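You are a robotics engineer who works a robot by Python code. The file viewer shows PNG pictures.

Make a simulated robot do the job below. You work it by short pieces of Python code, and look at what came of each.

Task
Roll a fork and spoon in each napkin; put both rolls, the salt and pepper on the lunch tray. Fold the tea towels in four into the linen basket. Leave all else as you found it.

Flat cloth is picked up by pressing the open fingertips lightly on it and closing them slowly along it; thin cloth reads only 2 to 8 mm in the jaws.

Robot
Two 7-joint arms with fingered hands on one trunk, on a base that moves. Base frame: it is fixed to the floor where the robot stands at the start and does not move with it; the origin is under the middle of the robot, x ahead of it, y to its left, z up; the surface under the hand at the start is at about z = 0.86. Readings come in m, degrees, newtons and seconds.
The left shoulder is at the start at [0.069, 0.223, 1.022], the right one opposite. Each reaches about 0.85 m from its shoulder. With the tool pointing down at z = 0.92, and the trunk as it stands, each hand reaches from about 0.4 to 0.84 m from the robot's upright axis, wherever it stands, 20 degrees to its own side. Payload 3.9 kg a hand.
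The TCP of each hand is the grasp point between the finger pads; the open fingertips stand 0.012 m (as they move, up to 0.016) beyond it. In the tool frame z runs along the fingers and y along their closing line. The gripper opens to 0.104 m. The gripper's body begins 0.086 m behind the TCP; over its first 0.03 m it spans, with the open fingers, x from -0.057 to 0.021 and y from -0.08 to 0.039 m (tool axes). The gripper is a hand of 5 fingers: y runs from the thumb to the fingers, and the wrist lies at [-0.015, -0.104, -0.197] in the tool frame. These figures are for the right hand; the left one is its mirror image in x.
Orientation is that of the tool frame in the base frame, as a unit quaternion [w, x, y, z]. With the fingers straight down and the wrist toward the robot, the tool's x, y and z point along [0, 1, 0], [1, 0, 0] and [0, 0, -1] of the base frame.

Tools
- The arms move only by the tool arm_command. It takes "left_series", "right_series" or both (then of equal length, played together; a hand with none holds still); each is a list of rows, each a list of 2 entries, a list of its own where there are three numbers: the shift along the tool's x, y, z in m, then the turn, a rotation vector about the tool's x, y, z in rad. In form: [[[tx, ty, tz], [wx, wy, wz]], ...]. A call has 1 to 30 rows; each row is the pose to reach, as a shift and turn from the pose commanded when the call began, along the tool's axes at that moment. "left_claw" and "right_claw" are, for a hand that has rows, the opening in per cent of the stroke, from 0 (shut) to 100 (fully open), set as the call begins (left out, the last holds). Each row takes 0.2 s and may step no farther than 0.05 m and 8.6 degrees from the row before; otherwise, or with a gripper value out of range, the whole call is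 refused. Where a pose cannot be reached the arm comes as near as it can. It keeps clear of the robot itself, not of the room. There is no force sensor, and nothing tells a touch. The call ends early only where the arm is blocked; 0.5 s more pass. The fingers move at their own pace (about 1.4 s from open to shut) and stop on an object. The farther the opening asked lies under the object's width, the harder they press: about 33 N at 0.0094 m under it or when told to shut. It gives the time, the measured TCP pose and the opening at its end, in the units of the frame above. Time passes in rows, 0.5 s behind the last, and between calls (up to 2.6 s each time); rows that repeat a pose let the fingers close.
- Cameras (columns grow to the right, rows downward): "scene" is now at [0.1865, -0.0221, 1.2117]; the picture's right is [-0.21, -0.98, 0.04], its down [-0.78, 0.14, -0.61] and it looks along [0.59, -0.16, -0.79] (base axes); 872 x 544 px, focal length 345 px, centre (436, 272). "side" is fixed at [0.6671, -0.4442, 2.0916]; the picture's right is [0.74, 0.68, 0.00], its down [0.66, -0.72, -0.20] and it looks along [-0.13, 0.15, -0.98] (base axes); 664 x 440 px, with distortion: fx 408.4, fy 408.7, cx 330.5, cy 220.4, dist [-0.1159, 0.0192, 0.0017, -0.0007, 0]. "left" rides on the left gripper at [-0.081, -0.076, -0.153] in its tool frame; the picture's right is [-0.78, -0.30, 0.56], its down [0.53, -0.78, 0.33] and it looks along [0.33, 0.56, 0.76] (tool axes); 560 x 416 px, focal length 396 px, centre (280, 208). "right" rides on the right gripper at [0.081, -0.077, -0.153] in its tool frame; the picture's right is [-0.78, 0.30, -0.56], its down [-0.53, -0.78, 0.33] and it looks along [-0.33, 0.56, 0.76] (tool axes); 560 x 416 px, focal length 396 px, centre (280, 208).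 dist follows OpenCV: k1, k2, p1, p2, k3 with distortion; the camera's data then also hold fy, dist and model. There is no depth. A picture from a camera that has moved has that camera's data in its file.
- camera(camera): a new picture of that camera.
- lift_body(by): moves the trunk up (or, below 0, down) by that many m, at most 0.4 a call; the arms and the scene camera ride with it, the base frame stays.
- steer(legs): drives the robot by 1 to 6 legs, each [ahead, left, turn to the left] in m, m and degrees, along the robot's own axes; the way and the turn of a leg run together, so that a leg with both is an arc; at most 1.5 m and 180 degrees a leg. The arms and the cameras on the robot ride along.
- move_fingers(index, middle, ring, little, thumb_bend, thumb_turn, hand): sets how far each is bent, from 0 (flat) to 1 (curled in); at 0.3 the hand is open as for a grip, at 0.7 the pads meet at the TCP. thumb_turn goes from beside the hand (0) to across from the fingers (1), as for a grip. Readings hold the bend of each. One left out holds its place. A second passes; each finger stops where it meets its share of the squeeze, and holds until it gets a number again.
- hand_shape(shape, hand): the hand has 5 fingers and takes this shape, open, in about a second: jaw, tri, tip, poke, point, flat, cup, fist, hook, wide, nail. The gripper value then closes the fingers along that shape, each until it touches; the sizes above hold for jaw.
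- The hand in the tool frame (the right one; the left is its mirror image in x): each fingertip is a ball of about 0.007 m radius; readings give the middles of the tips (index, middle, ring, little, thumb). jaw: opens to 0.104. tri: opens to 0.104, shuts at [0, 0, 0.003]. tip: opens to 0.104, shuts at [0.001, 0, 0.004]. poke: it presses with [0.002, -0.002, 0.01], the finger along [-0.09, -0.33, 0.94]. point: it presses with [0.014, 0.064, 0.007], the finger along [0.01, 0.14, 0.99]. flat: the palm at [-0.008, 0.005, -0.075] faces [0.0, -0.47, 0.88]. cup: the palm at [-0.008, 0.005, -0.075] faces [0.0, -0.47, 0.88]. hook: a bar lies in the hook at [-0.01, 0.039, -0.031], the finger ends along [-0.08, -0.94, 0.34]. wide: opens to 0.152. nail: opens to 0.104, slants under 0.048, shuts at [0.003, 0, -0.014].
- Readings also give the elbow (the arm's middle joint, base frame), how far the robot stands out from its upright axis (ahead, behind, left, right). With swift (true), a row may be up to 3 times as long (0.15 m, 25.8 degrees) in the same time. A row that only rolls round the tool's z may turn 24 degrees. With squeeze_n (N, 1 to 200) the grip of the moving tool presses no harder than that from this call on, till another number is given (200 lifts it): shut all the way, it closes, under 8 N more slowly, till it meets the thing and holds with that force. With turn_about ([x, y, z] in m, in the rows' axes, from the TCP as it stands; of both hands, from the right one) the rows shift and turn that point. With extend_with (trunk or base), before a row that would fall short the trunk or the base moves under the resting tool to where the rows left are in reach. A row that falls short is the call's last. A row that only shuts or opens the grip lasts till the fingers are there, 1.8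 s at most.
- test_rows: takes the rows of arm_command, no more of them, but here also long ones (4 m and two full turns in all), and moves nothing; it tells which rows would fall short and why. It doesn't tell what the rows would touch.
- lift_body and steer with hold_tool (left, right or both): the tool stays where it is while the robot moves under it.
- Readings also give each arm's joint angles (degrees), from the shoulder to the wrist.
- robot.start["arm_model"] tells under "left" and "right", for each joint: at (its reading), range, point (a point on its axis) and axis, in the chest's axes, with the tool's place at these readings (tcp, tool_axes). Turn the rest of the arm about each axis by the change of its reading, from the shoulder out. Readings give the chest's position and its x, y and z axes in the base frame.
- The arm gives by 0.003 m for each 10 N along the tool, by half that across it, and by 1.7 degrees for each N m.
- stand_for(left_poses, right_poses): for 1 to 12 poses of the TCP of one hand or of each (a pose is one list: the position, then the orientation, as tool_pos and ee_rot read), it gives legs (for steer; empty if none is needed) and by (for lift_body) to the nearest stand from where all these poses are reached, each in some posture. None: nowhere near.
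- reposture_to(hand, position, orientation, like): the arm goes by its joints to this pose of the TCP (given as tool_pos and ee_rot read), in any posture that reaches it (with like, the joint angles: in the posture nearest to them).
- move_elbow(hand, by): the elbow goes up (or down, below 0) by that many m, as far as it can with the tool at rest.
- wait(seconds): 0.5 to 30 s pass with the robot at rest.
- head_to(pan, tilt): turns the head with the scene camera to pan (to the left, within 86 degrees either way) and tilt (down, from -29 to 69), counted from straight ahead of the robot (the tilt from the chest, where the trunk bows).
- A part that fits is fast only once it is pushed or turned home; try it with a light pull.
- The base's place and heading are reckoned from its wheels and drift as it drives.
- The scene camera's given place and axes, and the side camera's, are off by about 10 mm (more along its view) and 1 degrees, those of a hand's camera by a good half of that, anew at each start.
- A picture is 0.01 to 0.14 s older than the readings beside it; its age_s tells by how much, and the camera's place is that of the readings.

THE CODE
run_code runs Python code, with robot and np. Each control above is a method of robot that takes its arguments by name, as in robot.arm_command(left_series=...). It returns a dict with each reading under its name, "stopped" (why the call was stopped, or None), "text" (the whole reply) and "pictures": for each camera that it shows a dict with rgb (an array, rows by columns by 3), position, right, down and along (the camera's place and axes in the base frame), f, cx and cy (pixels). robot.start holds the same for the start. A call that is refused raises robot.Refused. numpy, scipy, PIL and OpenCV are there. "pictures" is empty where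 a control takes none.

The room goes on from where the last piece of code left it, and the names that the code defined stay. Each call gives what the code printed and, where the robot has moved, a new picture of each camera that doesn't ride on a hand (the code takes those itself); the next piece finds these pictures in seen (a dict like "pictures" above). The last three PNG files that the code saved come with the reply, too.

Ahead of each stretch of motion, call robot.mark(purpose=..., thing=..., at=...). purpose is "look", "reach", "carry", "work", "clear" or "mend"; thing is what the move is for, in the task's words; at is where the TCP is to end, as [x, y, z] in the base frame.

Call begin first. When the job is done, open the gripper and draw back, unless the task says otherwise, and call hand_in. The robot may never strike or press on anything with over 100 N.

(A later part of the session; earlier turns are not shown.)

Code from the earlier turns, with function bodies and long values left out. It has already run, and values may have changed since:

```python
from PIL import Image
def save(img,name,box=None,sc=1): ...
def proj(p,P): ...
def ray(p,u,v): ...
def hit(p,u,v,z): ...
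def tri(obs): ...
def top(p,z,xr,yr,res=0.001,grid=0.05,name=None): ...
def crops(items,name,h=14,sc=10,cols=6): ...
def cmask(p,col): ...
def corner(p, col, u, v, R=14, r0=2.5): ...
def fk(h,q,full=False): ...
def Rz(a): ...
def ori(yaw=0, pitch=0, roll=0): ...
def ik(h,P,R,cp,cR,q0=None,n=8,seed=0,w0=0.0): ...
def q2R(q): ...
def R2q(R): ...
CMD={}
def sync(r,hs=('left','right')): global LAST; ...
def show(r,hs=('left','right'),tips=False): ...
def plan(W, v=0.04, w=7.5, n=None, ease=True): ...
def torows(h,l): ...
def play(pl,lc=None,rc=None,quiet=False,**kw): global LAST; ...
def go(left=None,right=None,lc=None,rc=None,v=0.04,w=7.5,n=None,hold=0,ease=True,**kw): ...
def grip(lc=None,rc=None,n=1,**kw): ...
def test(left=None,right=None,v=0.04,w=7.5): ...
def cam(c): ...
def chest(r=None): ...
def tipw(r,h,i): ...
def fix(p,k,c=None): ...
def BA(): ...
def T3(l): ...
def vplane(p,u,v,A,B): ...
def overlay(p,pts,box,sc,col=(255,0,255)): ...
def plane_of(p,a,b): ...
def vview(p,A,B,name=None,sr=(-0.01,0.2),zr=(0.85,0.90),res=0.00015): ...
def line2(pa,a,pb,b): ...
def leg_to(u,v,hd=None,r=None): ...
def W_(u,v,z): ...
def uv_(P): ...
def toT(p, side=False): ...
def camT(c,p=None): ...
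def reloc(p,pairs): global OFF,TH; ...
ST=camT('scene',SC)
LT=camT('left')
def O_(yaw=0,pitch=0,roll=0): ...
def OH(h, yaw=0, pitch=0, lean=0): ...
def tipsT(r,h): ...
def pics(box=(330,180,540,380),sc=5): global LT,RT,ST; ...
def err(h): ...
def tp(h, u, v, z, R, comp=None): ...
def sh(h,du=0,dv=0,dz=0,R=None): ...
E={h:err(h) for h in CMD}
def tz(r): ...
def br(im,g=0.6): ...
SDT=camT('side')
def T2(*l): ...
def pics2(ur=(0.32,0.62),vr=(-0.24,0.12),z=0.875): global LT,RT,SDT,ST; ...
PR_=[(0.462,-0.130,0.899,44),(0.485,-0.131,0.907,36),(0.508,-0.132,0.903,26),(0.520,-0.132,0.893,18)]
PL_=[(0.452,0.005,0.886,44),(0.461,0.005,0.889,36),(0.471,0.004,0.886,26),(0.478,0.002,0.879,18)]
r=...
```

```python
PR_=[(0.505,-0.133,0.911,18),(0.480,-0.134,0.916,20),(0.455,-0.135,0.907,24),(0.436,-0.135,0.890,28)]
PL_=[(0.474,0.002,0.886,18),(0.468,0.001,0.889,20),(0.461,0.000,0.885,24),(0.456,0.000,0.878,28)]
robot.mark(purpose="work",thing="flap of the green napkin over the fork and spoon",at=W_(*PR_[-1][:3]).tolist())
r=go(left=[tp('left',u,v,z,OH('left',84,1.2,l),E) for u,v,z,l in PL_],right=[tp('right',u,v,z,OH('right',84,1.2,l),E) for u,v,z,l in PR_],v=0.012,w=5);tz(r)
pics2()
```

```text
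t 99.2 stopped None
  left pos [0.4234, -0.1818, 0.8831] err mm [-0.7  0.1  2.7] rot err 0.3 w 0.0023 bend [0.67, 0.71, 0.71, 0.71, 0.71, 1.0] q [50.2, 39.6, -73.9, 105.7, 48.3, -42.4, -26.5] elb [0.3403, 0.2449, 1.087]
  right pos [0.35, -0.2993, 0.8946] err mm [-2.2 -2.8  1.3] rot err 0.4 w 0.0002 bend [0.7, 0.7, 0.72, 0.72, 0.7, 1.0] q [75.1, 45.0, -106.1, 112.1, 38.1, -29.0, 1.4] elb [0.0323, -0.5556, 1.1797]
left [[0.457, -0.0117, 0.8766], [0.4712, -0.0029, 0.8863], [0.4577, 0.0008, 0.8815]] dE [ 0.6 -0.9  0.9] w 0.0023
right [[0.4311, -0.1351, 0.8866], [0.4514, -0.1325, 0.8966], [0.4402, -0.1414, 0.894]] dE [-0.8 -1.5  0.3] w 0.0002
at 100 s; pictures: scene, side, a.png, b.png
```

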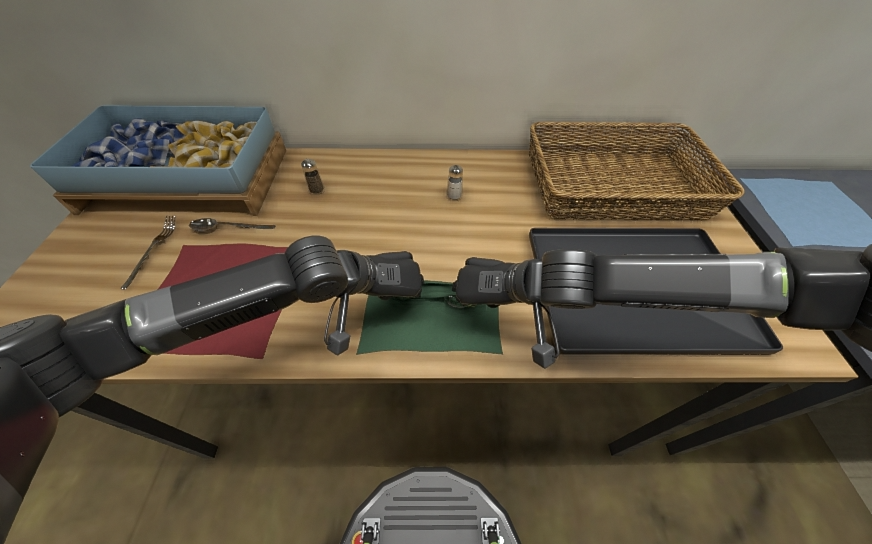

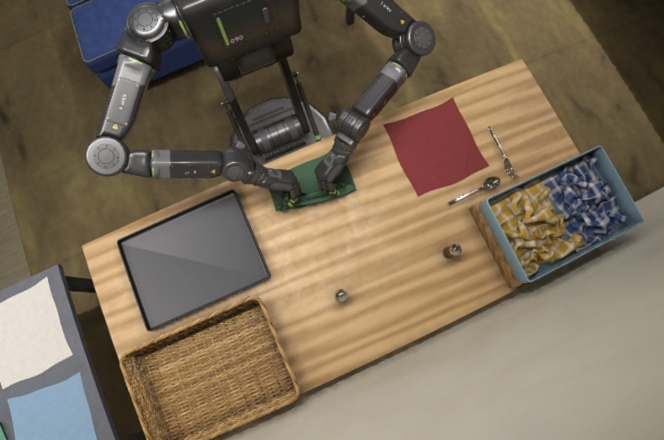

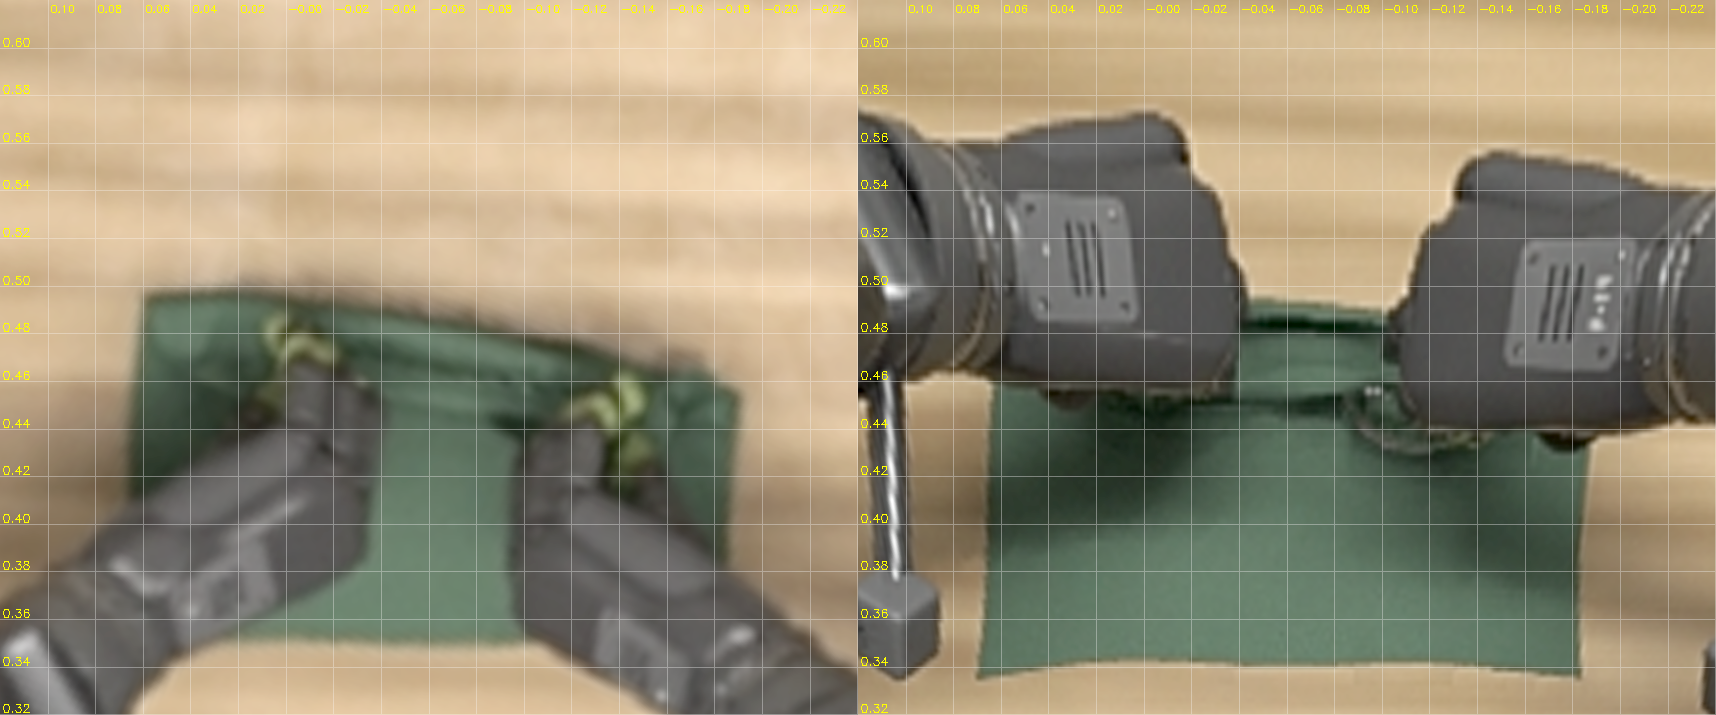

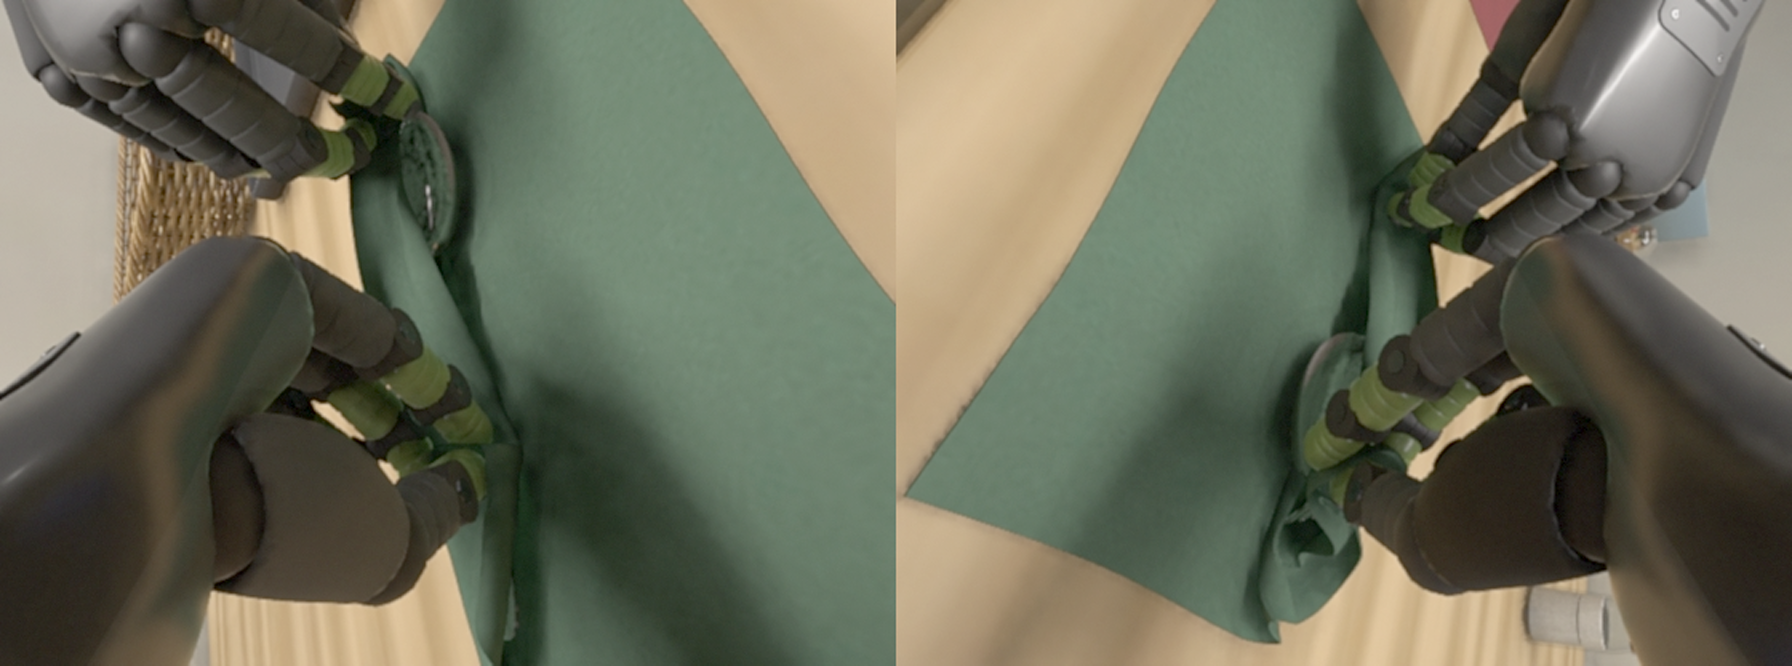

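```python
robot.mark(purpose="clear",thing="flap of the green napkin",at=W_(0.43,-0.19,0.97).tolist())
r=play({'left':[sh('left',-.002,.006),sh('left',-.004,.013),sh('left',-.005,.018)],'right':[sh('right',-.003,-.006),sh('right',-.006,-.013),sh('right',-.008,-.018)]},lc=38,rc=38,quiet=True)
r=go(left=[sh('left',-.005,.005,.03),(W_(0.42,0.08,0.96),OH('left',84,1.2,0))],right=[sh('right',-.005,-.005,.03),(W_(0.42,-0.20,0.96),OH('right',84,1.2,0))],v=[.012,.025],w=6)
pics2();save(br(ST['rgb'],.7),'c.png',box=(340,255,520,365),sc=8)
```

```text
t 103.8 stopped None
  left pos [0.4179, -0.0919, 0.9632] err mm [-0.5  0.5  3.2] rot err 0.3 w 0.0384 bend [0.55, 0.55, 0.55, 0.55, 0.55, 1.0] q [61.1, 50.0, -67.8, 102.8, 95.6, -62.7, -40.6] elb [0.349, 0.2883, 1.1503]
  right pos [0.3077, -0.3495, 0.9614] err mm [-0.4  0.3  1.4] rot err 0.2 w 0.0405 bend [0.55, 0.55, 0.55, 0.55, 0.54, 1.0] q [93.6, 50.9, -112.0, 103.1, 117.4, -40.6, -49.2] elb [0.0062, -0.5751, 1.2585]
at 104 s; pictures: scene, side, a.png, b.png, c.png
```

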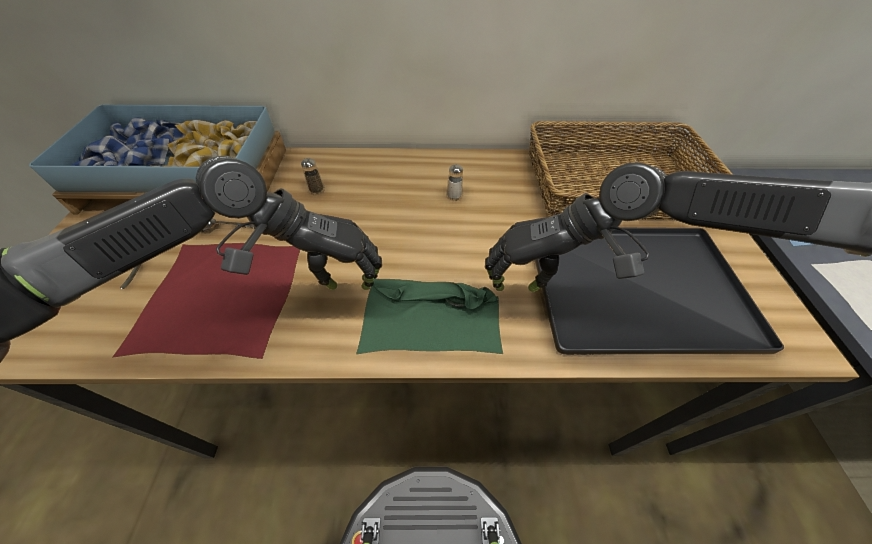

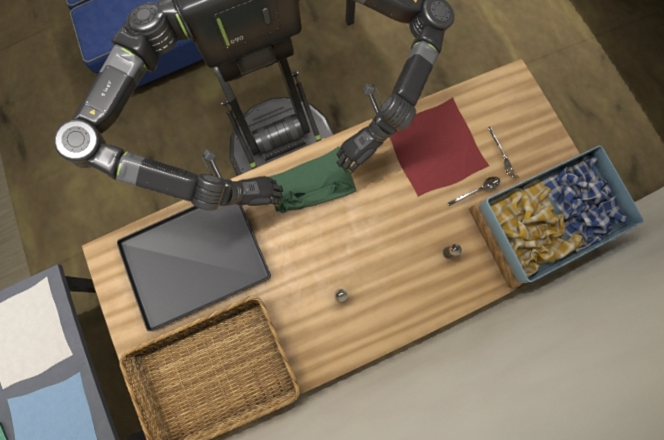

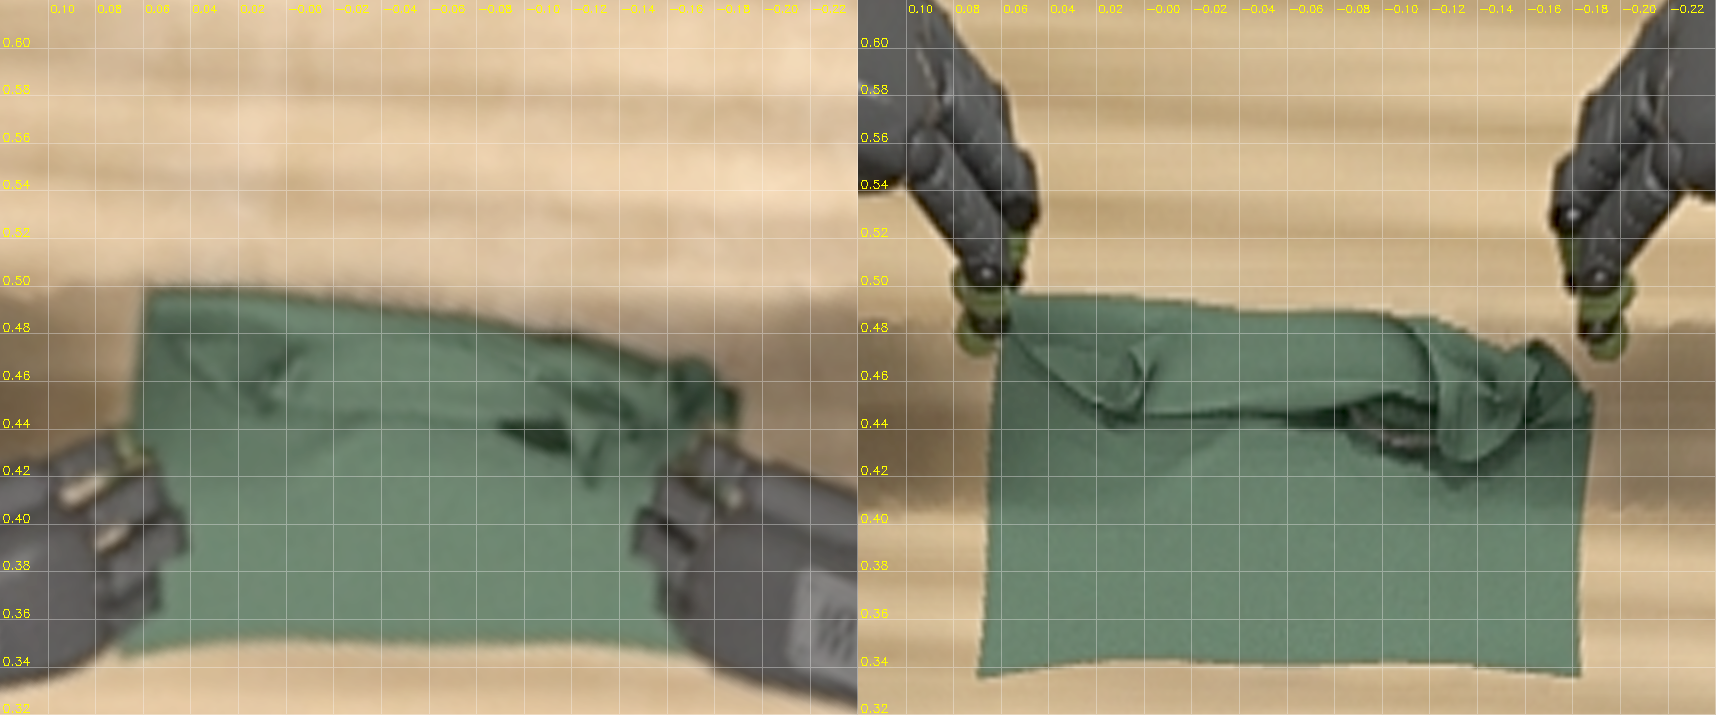

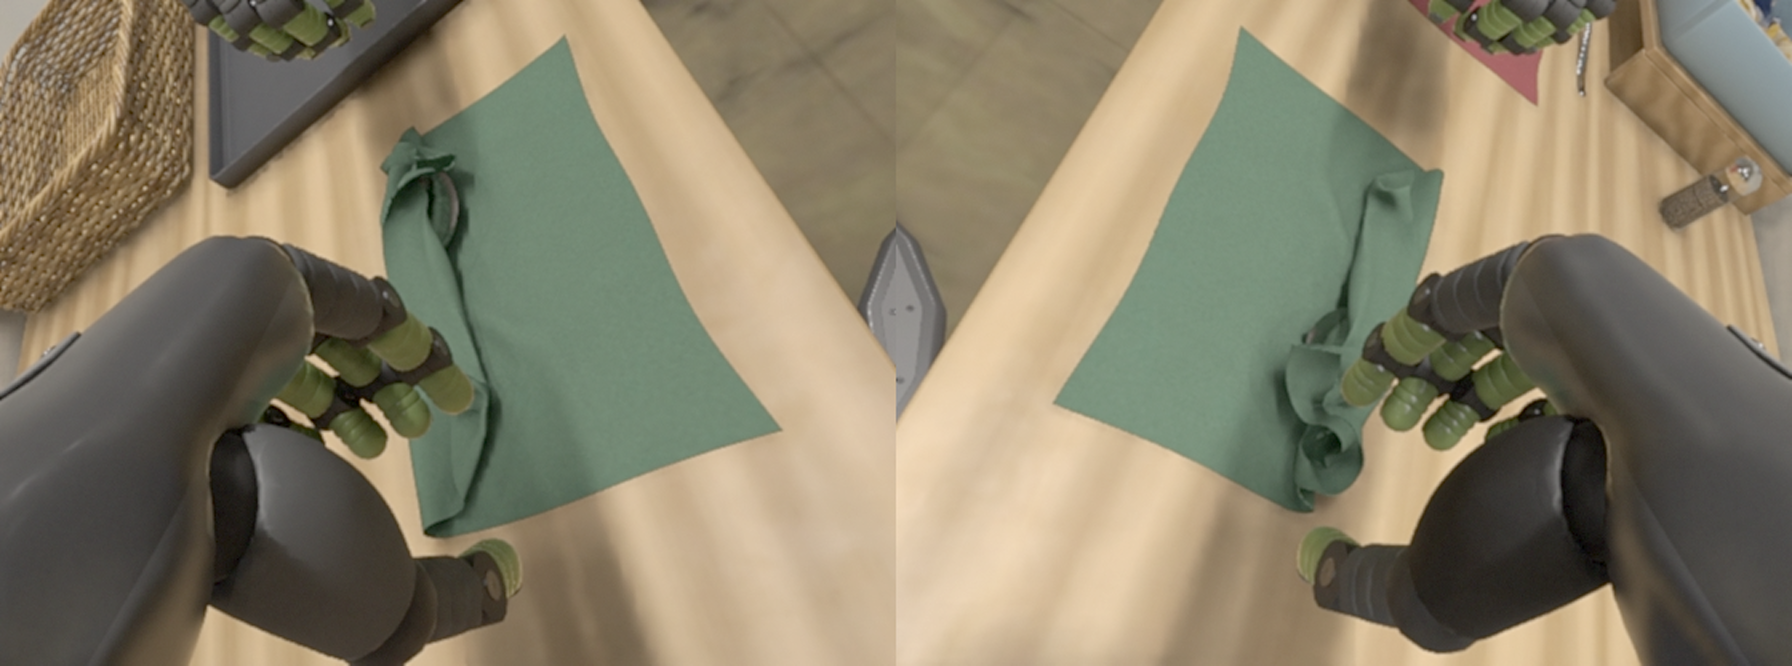

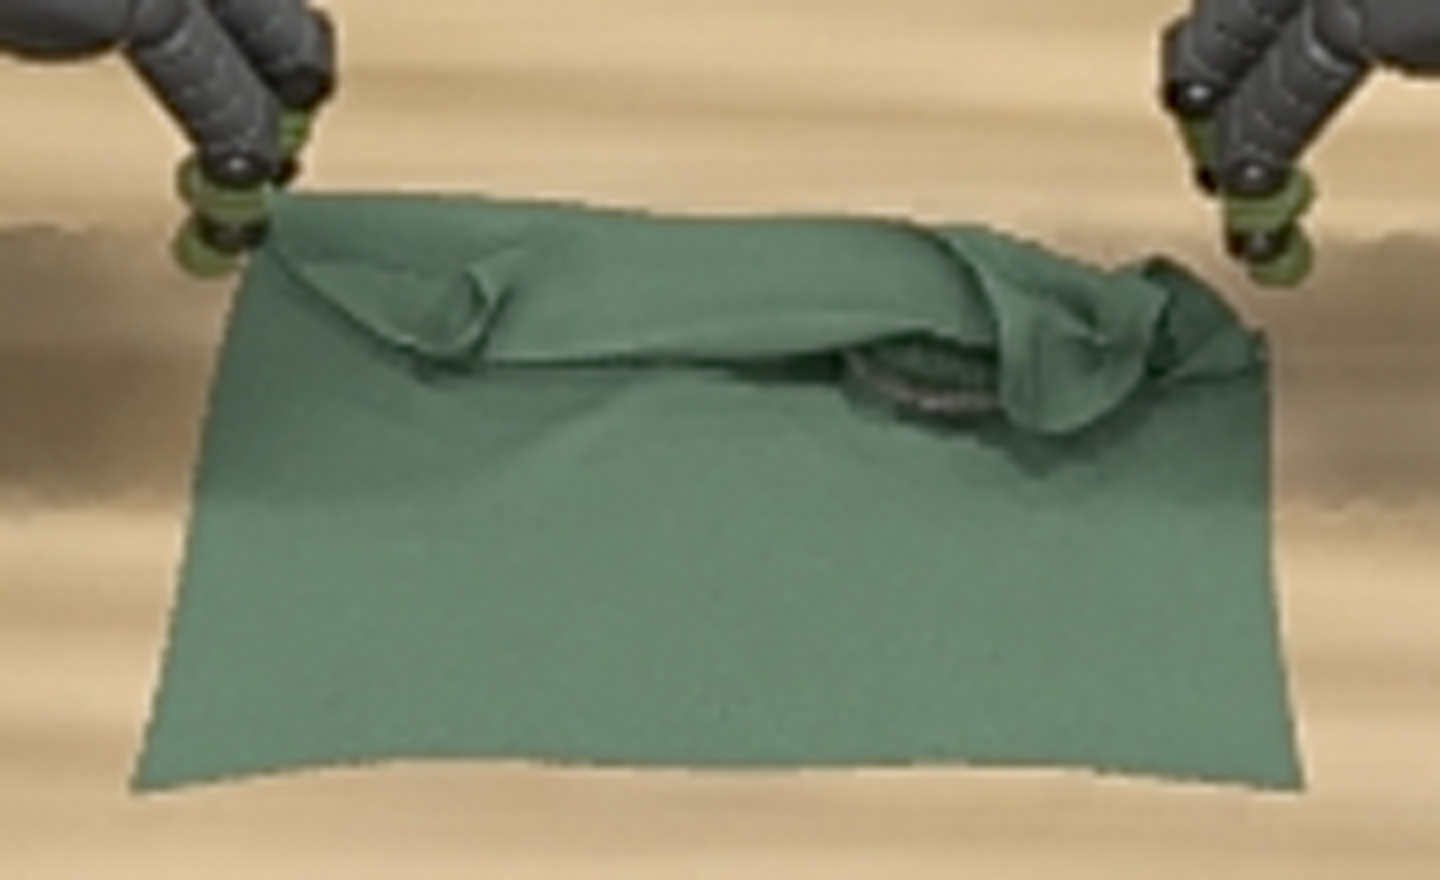

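```python
def enh(im):
    g=im.astype(float)[...,1];lo,hi=np.percentile(g,1),np.percentile(g[(im[...,1]>im[...,0])],99)
    return np.clip((im.astype(float)-lo*0.8)/(hi*1.1-lo*.8)*255,0,255).astype(np.uint8)
def avg(c,n=4):
    ps=[cam(c) for i in range(n)];p=dict(ps[0]);p['rgb']=np.mean([q['rgb'] for q in ps],0).round().astype(np.uint8);return camT(c,p)
LT=avg('left');RT=avg('right');SDT=avg('side',6)
save(enh(LT['rgb'][60:350,220:340]),'a.png',sc=4.5);save(enh(RT['rgb'][90:335,230:360]),'b.png',sc=5)
Image.fromarray(enh(top(SDT,0.875,(0.40,0.52),(-0.2,0.08),res=0.0002,grid=0))).save('c.png')
```

```text
at 104 s; pictures: a.png, b.png, c.png
```

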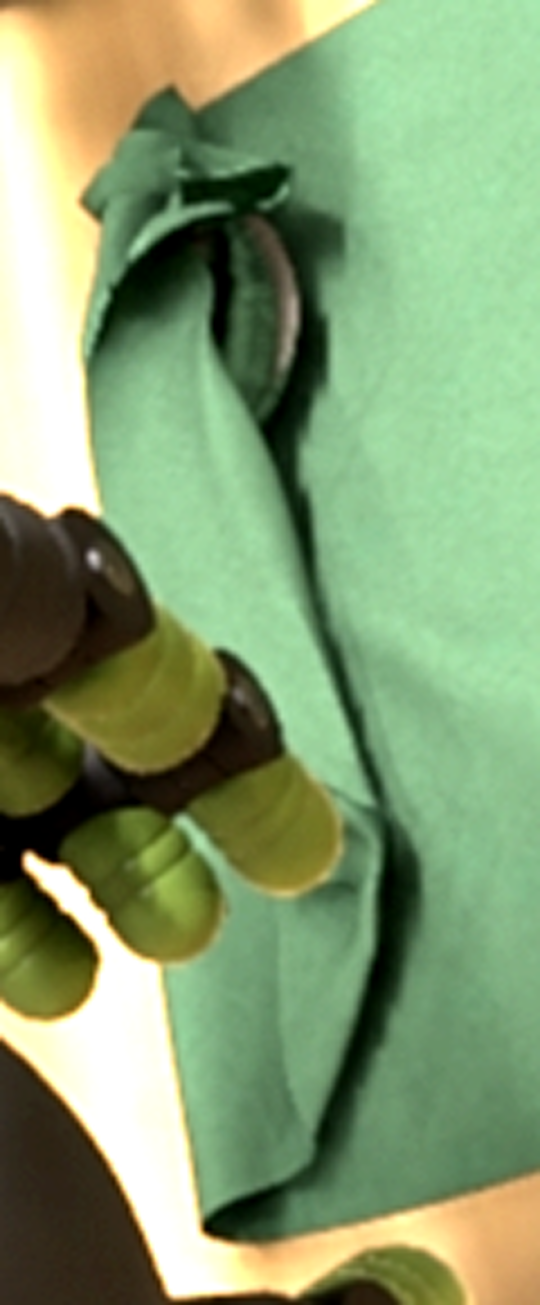

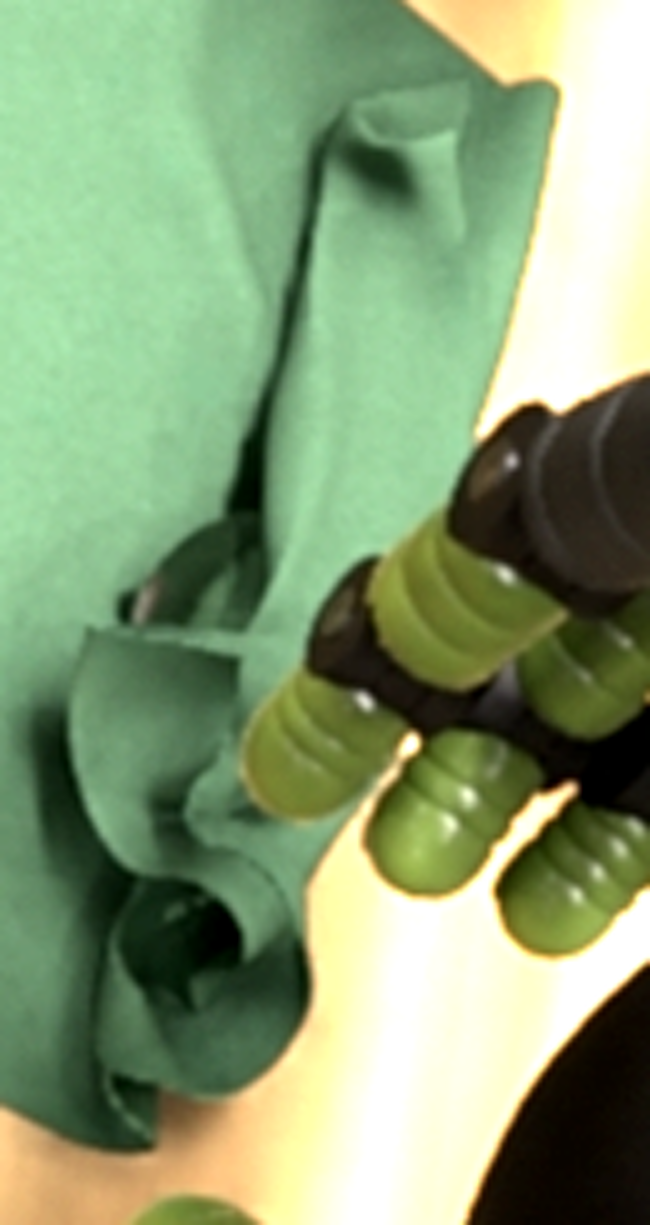

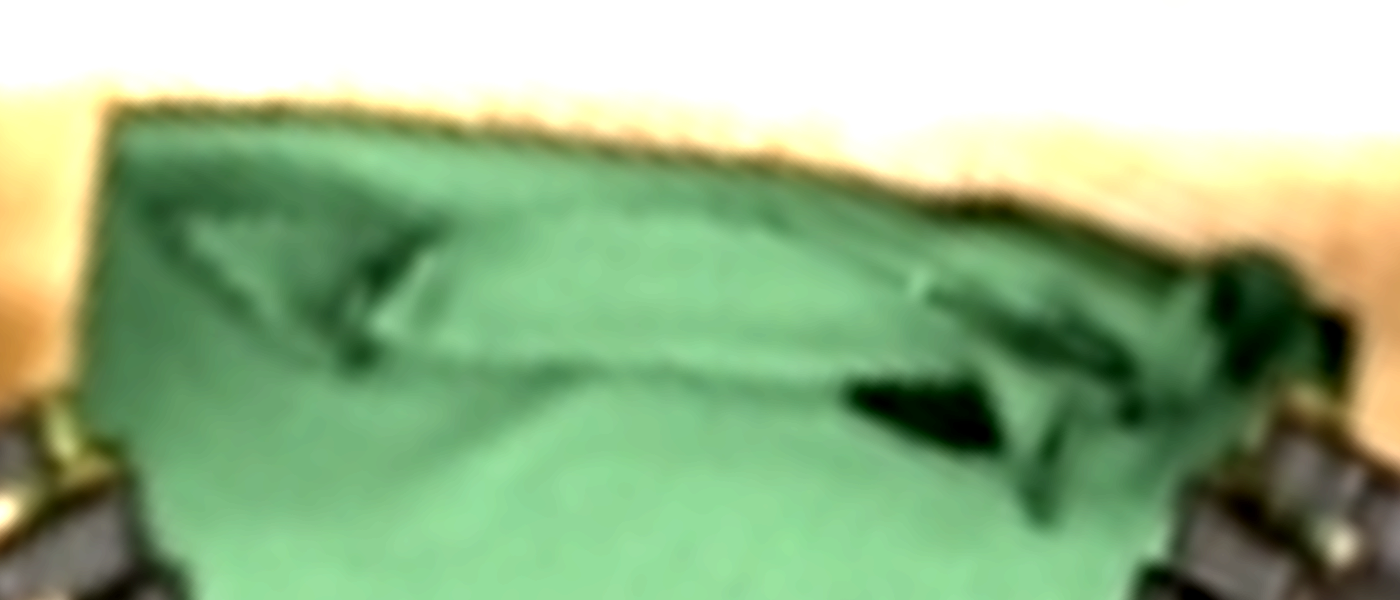

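```python
print(hit(ST,*corner(ST,'green',357,353.5,R=10),0.8635),hit(ST,*corner(ST,'green',503.5,353.5,R=10),0.8635))
RR=OH('right',90,1.2,0);RL=OH('left',90,1.2,0)
robot.mark(purpose="reach",thing="near corners of the green napkin",at=W_(0.350,-0.145,0.872).tolist())
robot.hand_shape(shape='tip',hand='right');LAST=robot.hand_shape(shape='tip',hand='left')
r=go(left=[(W_(0.351,0.031,0.886),RL)],right=[(W_(0.351,-0.145,0.886),RR)],lc=47,rc=47,v=0.022,squeeze_n=200)
E={h:err(h) for h in CMD}
def tz(r,idx=(0,4)):
    for h in('left','right'): print(h,np.array([uv_(tipw(r,h,i)) for i in idx]).round(4).tolist(),'dE',((err(h)-E[h])*1000).round(1),'w',r[h+'_width'])
tz(r);pics2()
```

```text
[0.33971148 0.07322258 0.8635    ] [ 0.34045955 -0.18571244  0.8635    ]
t 107.7 stopped None
  left pos [0.3338, -0.1096, 0.8887] err mm [-1.8  0.7  2.7] rot err 0.4 w 0.0483 bend [0.51, 0.93, 0.95, 0.96, 0.51, 1.0] q [51.9, 46.9, -73.9, 109.4, 84.6, -54.6, -38.4] elb [0.3341, 0.2804, 1.1138]
  right pos [0.2662, -0.2735, 0.887] err mm [-0.2 -1.4  1. ] rot err 0.5 w 0.0485 bend [0.51, 0.93, 0.95, 0.96, 0.52, 1.0] q [87.7, 43.5, -120.2, 109.6, 103.3, -27.0, -39.8] elb [0.0436, -0.5587, 1.2345]
left [[0.3489, -0.0006, 0.885], [0.349, 0.0641, 0.8845]] dE [0. 0. 0.] w 0.0483
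right [[0.3516, -0.1148, 0.8835], [0.3512, -0.1789, 0.8841]] dE [0. 0. 0.] w 0.0485
at 108 s; pictures: scene, side, a.png, b.png
```

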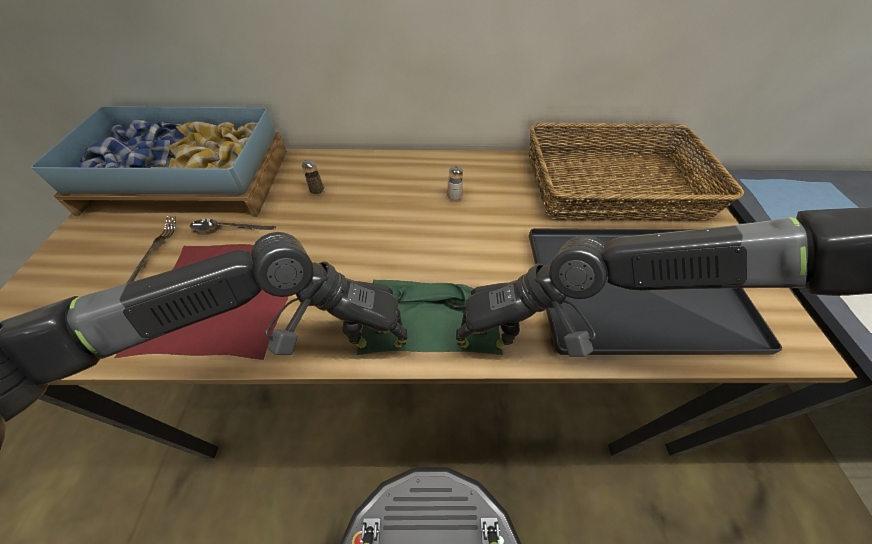

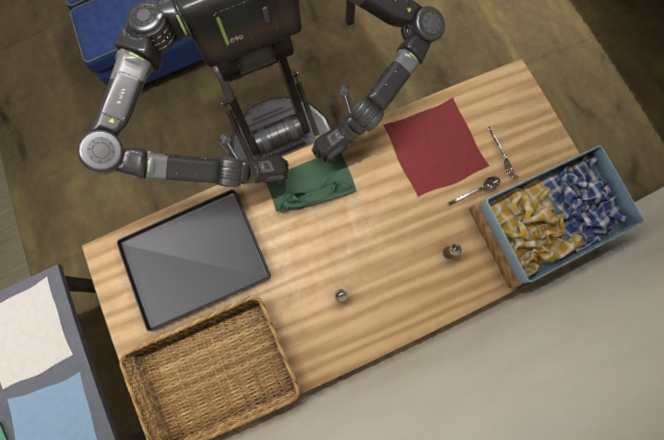

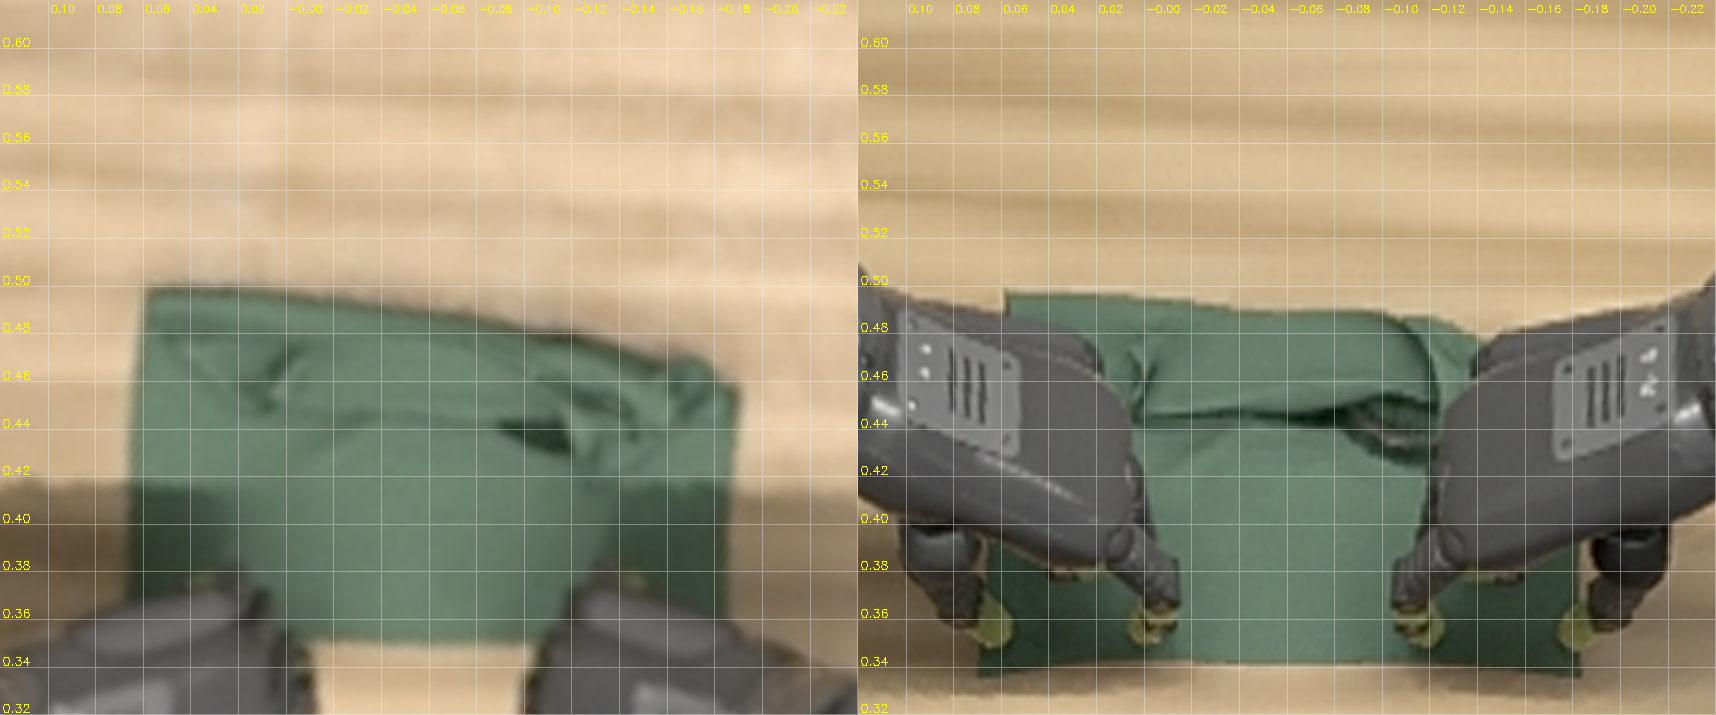

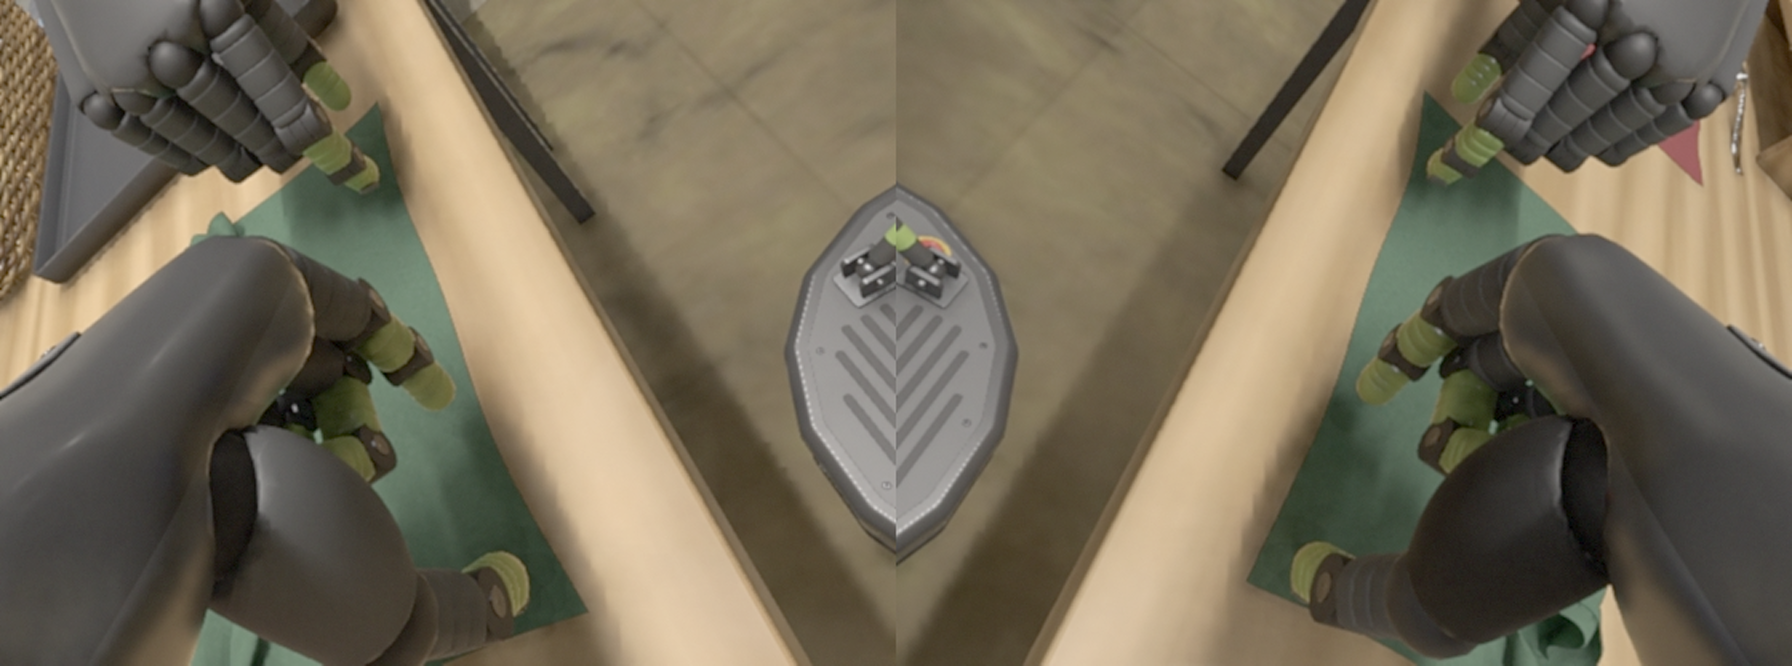

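```python
r=play({'left':[sh('left',.004,0,-.008),sh('left',.008,0,-.014),sh('left',.008,0,-.018)],'right':[sh('right',.003,.001,-.008),sh('right',.006,.002,-.014),sh('right',.006,.002,-.0172)]},quiet=True);tz(r)
robot.mark(purpose="work",thing="near edge of the green napkin",at=W_(0.357,-0.121,0.872).tolist())
ds_=(.006,.012,.017,.021,.022,.022)
r=play({'left':[sh('left',0,-d_) for d_ in ds_],'right':[sh('right',0,d_) for d_ in ds_]},lc=0,rc=0,squeeze_n=20,quiet=True);tz(r)
pics2()
```

```text
left [[0.3574, -0.0001, 0.8687], [0.3575, 0.0646, 0.8683]] dE [0.6 0.2 1.7] w 0.0488
right [[0.3569, -0.1137, 0.8689], [0.3565, -0.1779, 0.8699]] dE [-1.  -0.6  2.8] w 0.0491
left [[0.3571, -0.0016, 0.8674], [0.3592, 0.0316, 0.8679]] dE [ 1.5 -1.1  1.4] w 0.0136
right [[0.3558, -0.1135, 0.8678], [0.3567, -0.1427, 0.87]] dE [-0.1  0.6  2.9] w 0.0128
at 111 s; pictures: scene, side, a.png, b.png
```

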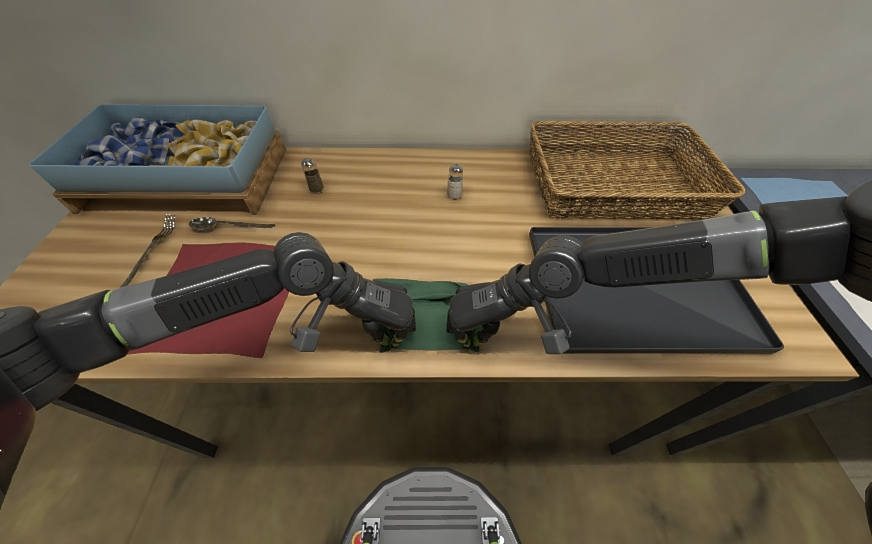

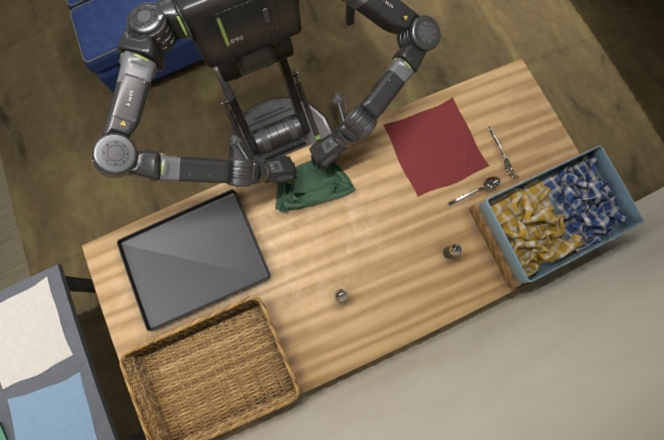

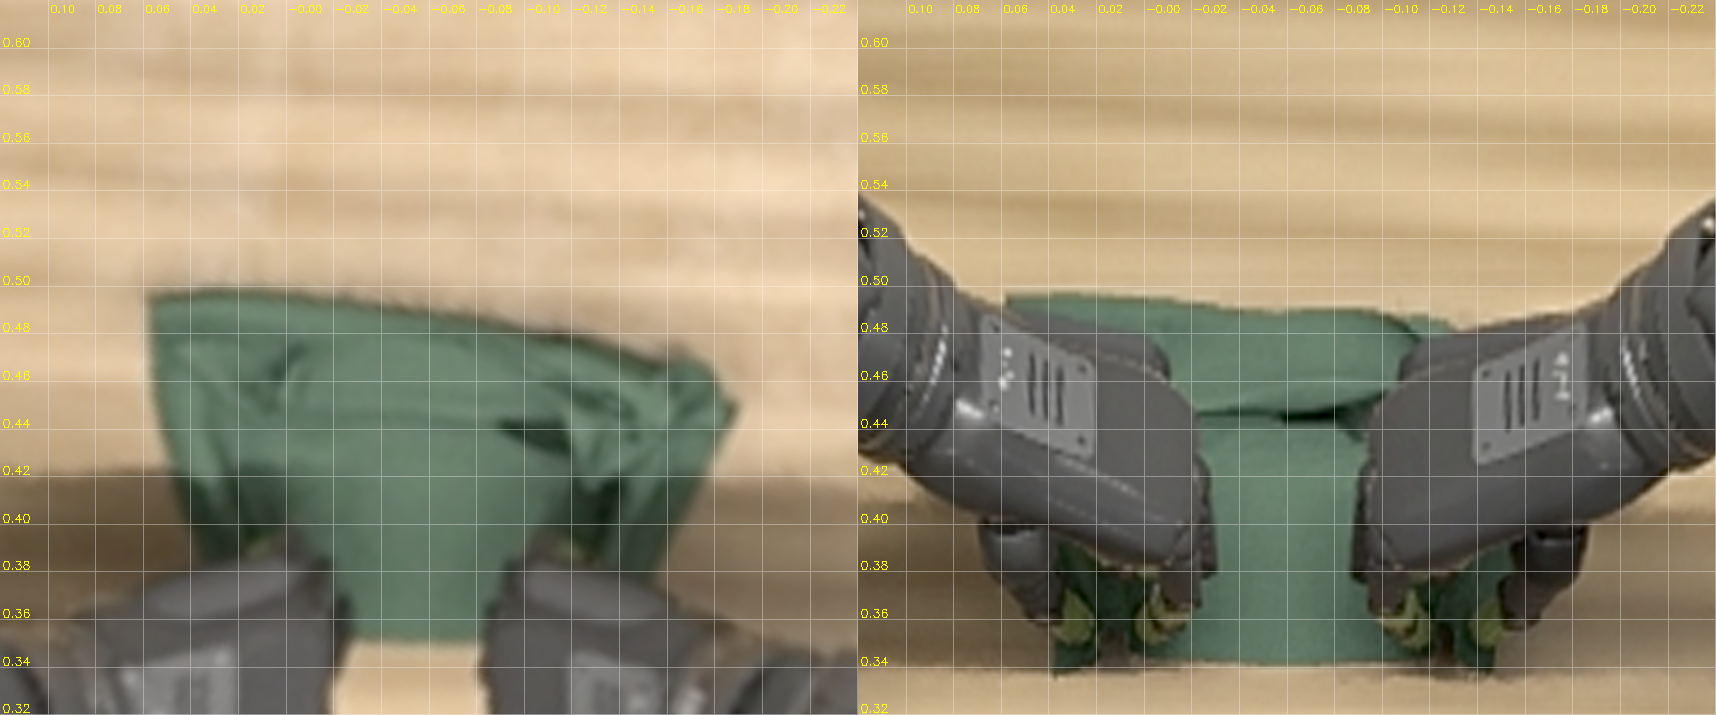

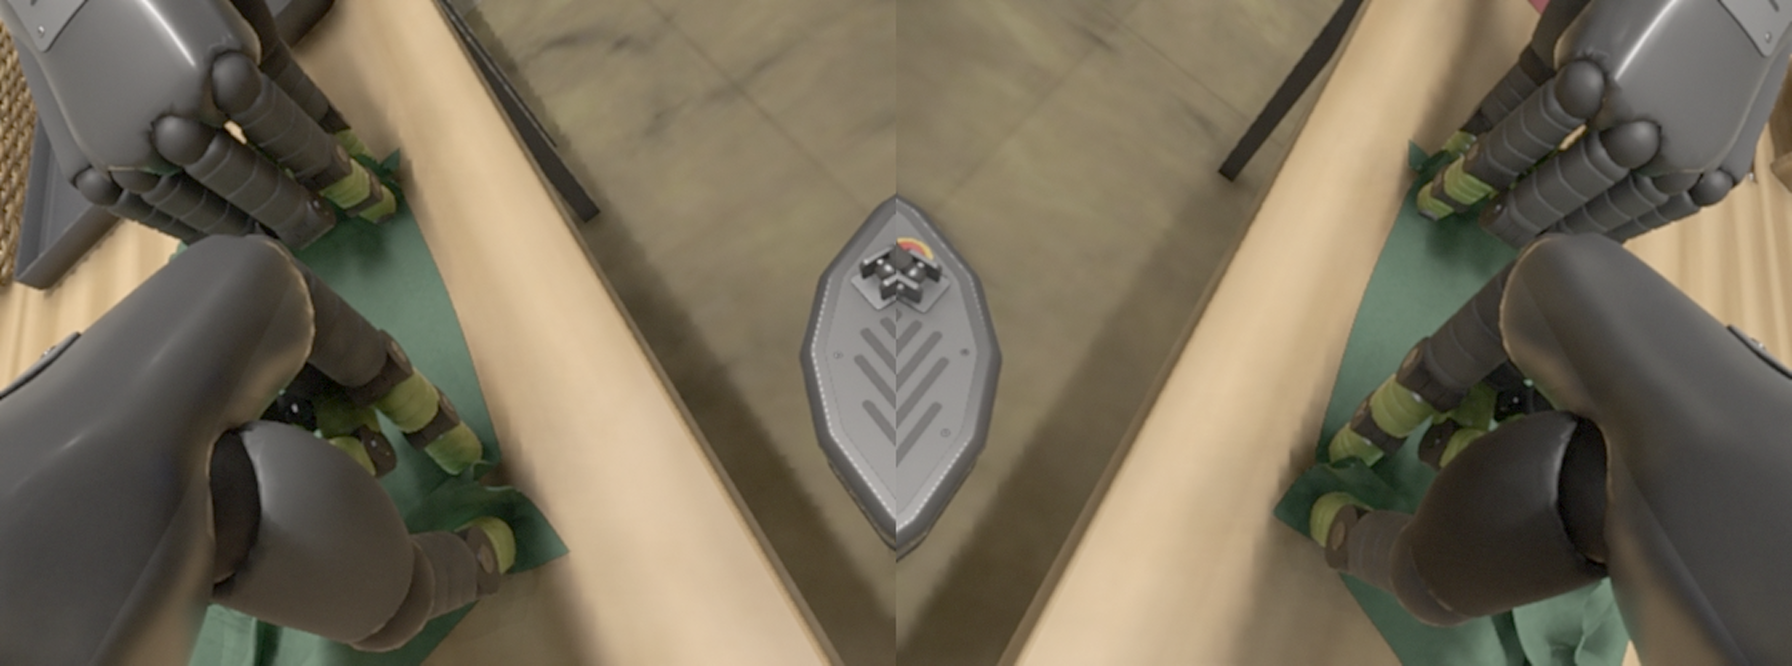

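```python
r=play({'left':[sh('left',0,-.002,.0012),sh('left',0,-.004,.0015),sh('left',0,-.004,.002)],'right':[sh('right',0,.002,.0015),sh('right',0,.004,.002),sh('right',0,.004,.0025)]},lc=0,rc=0,squeeze_n=25,quiet=True);tz(r)
pics2()
```

```text
left [[0.3547, 0.0034, 0.8702], [0.359, 0.0165, 0.8693]] dE [0.6 0.1 0.8] w 0.0
right [[0.3558, -0.1165, 0.869], [0.3584, -0.1285, 0.87]] dE [ 0.3 -0.2  0.5] w 0.0001
at 113 s; pictures: scene, side, a.png, b.png
```

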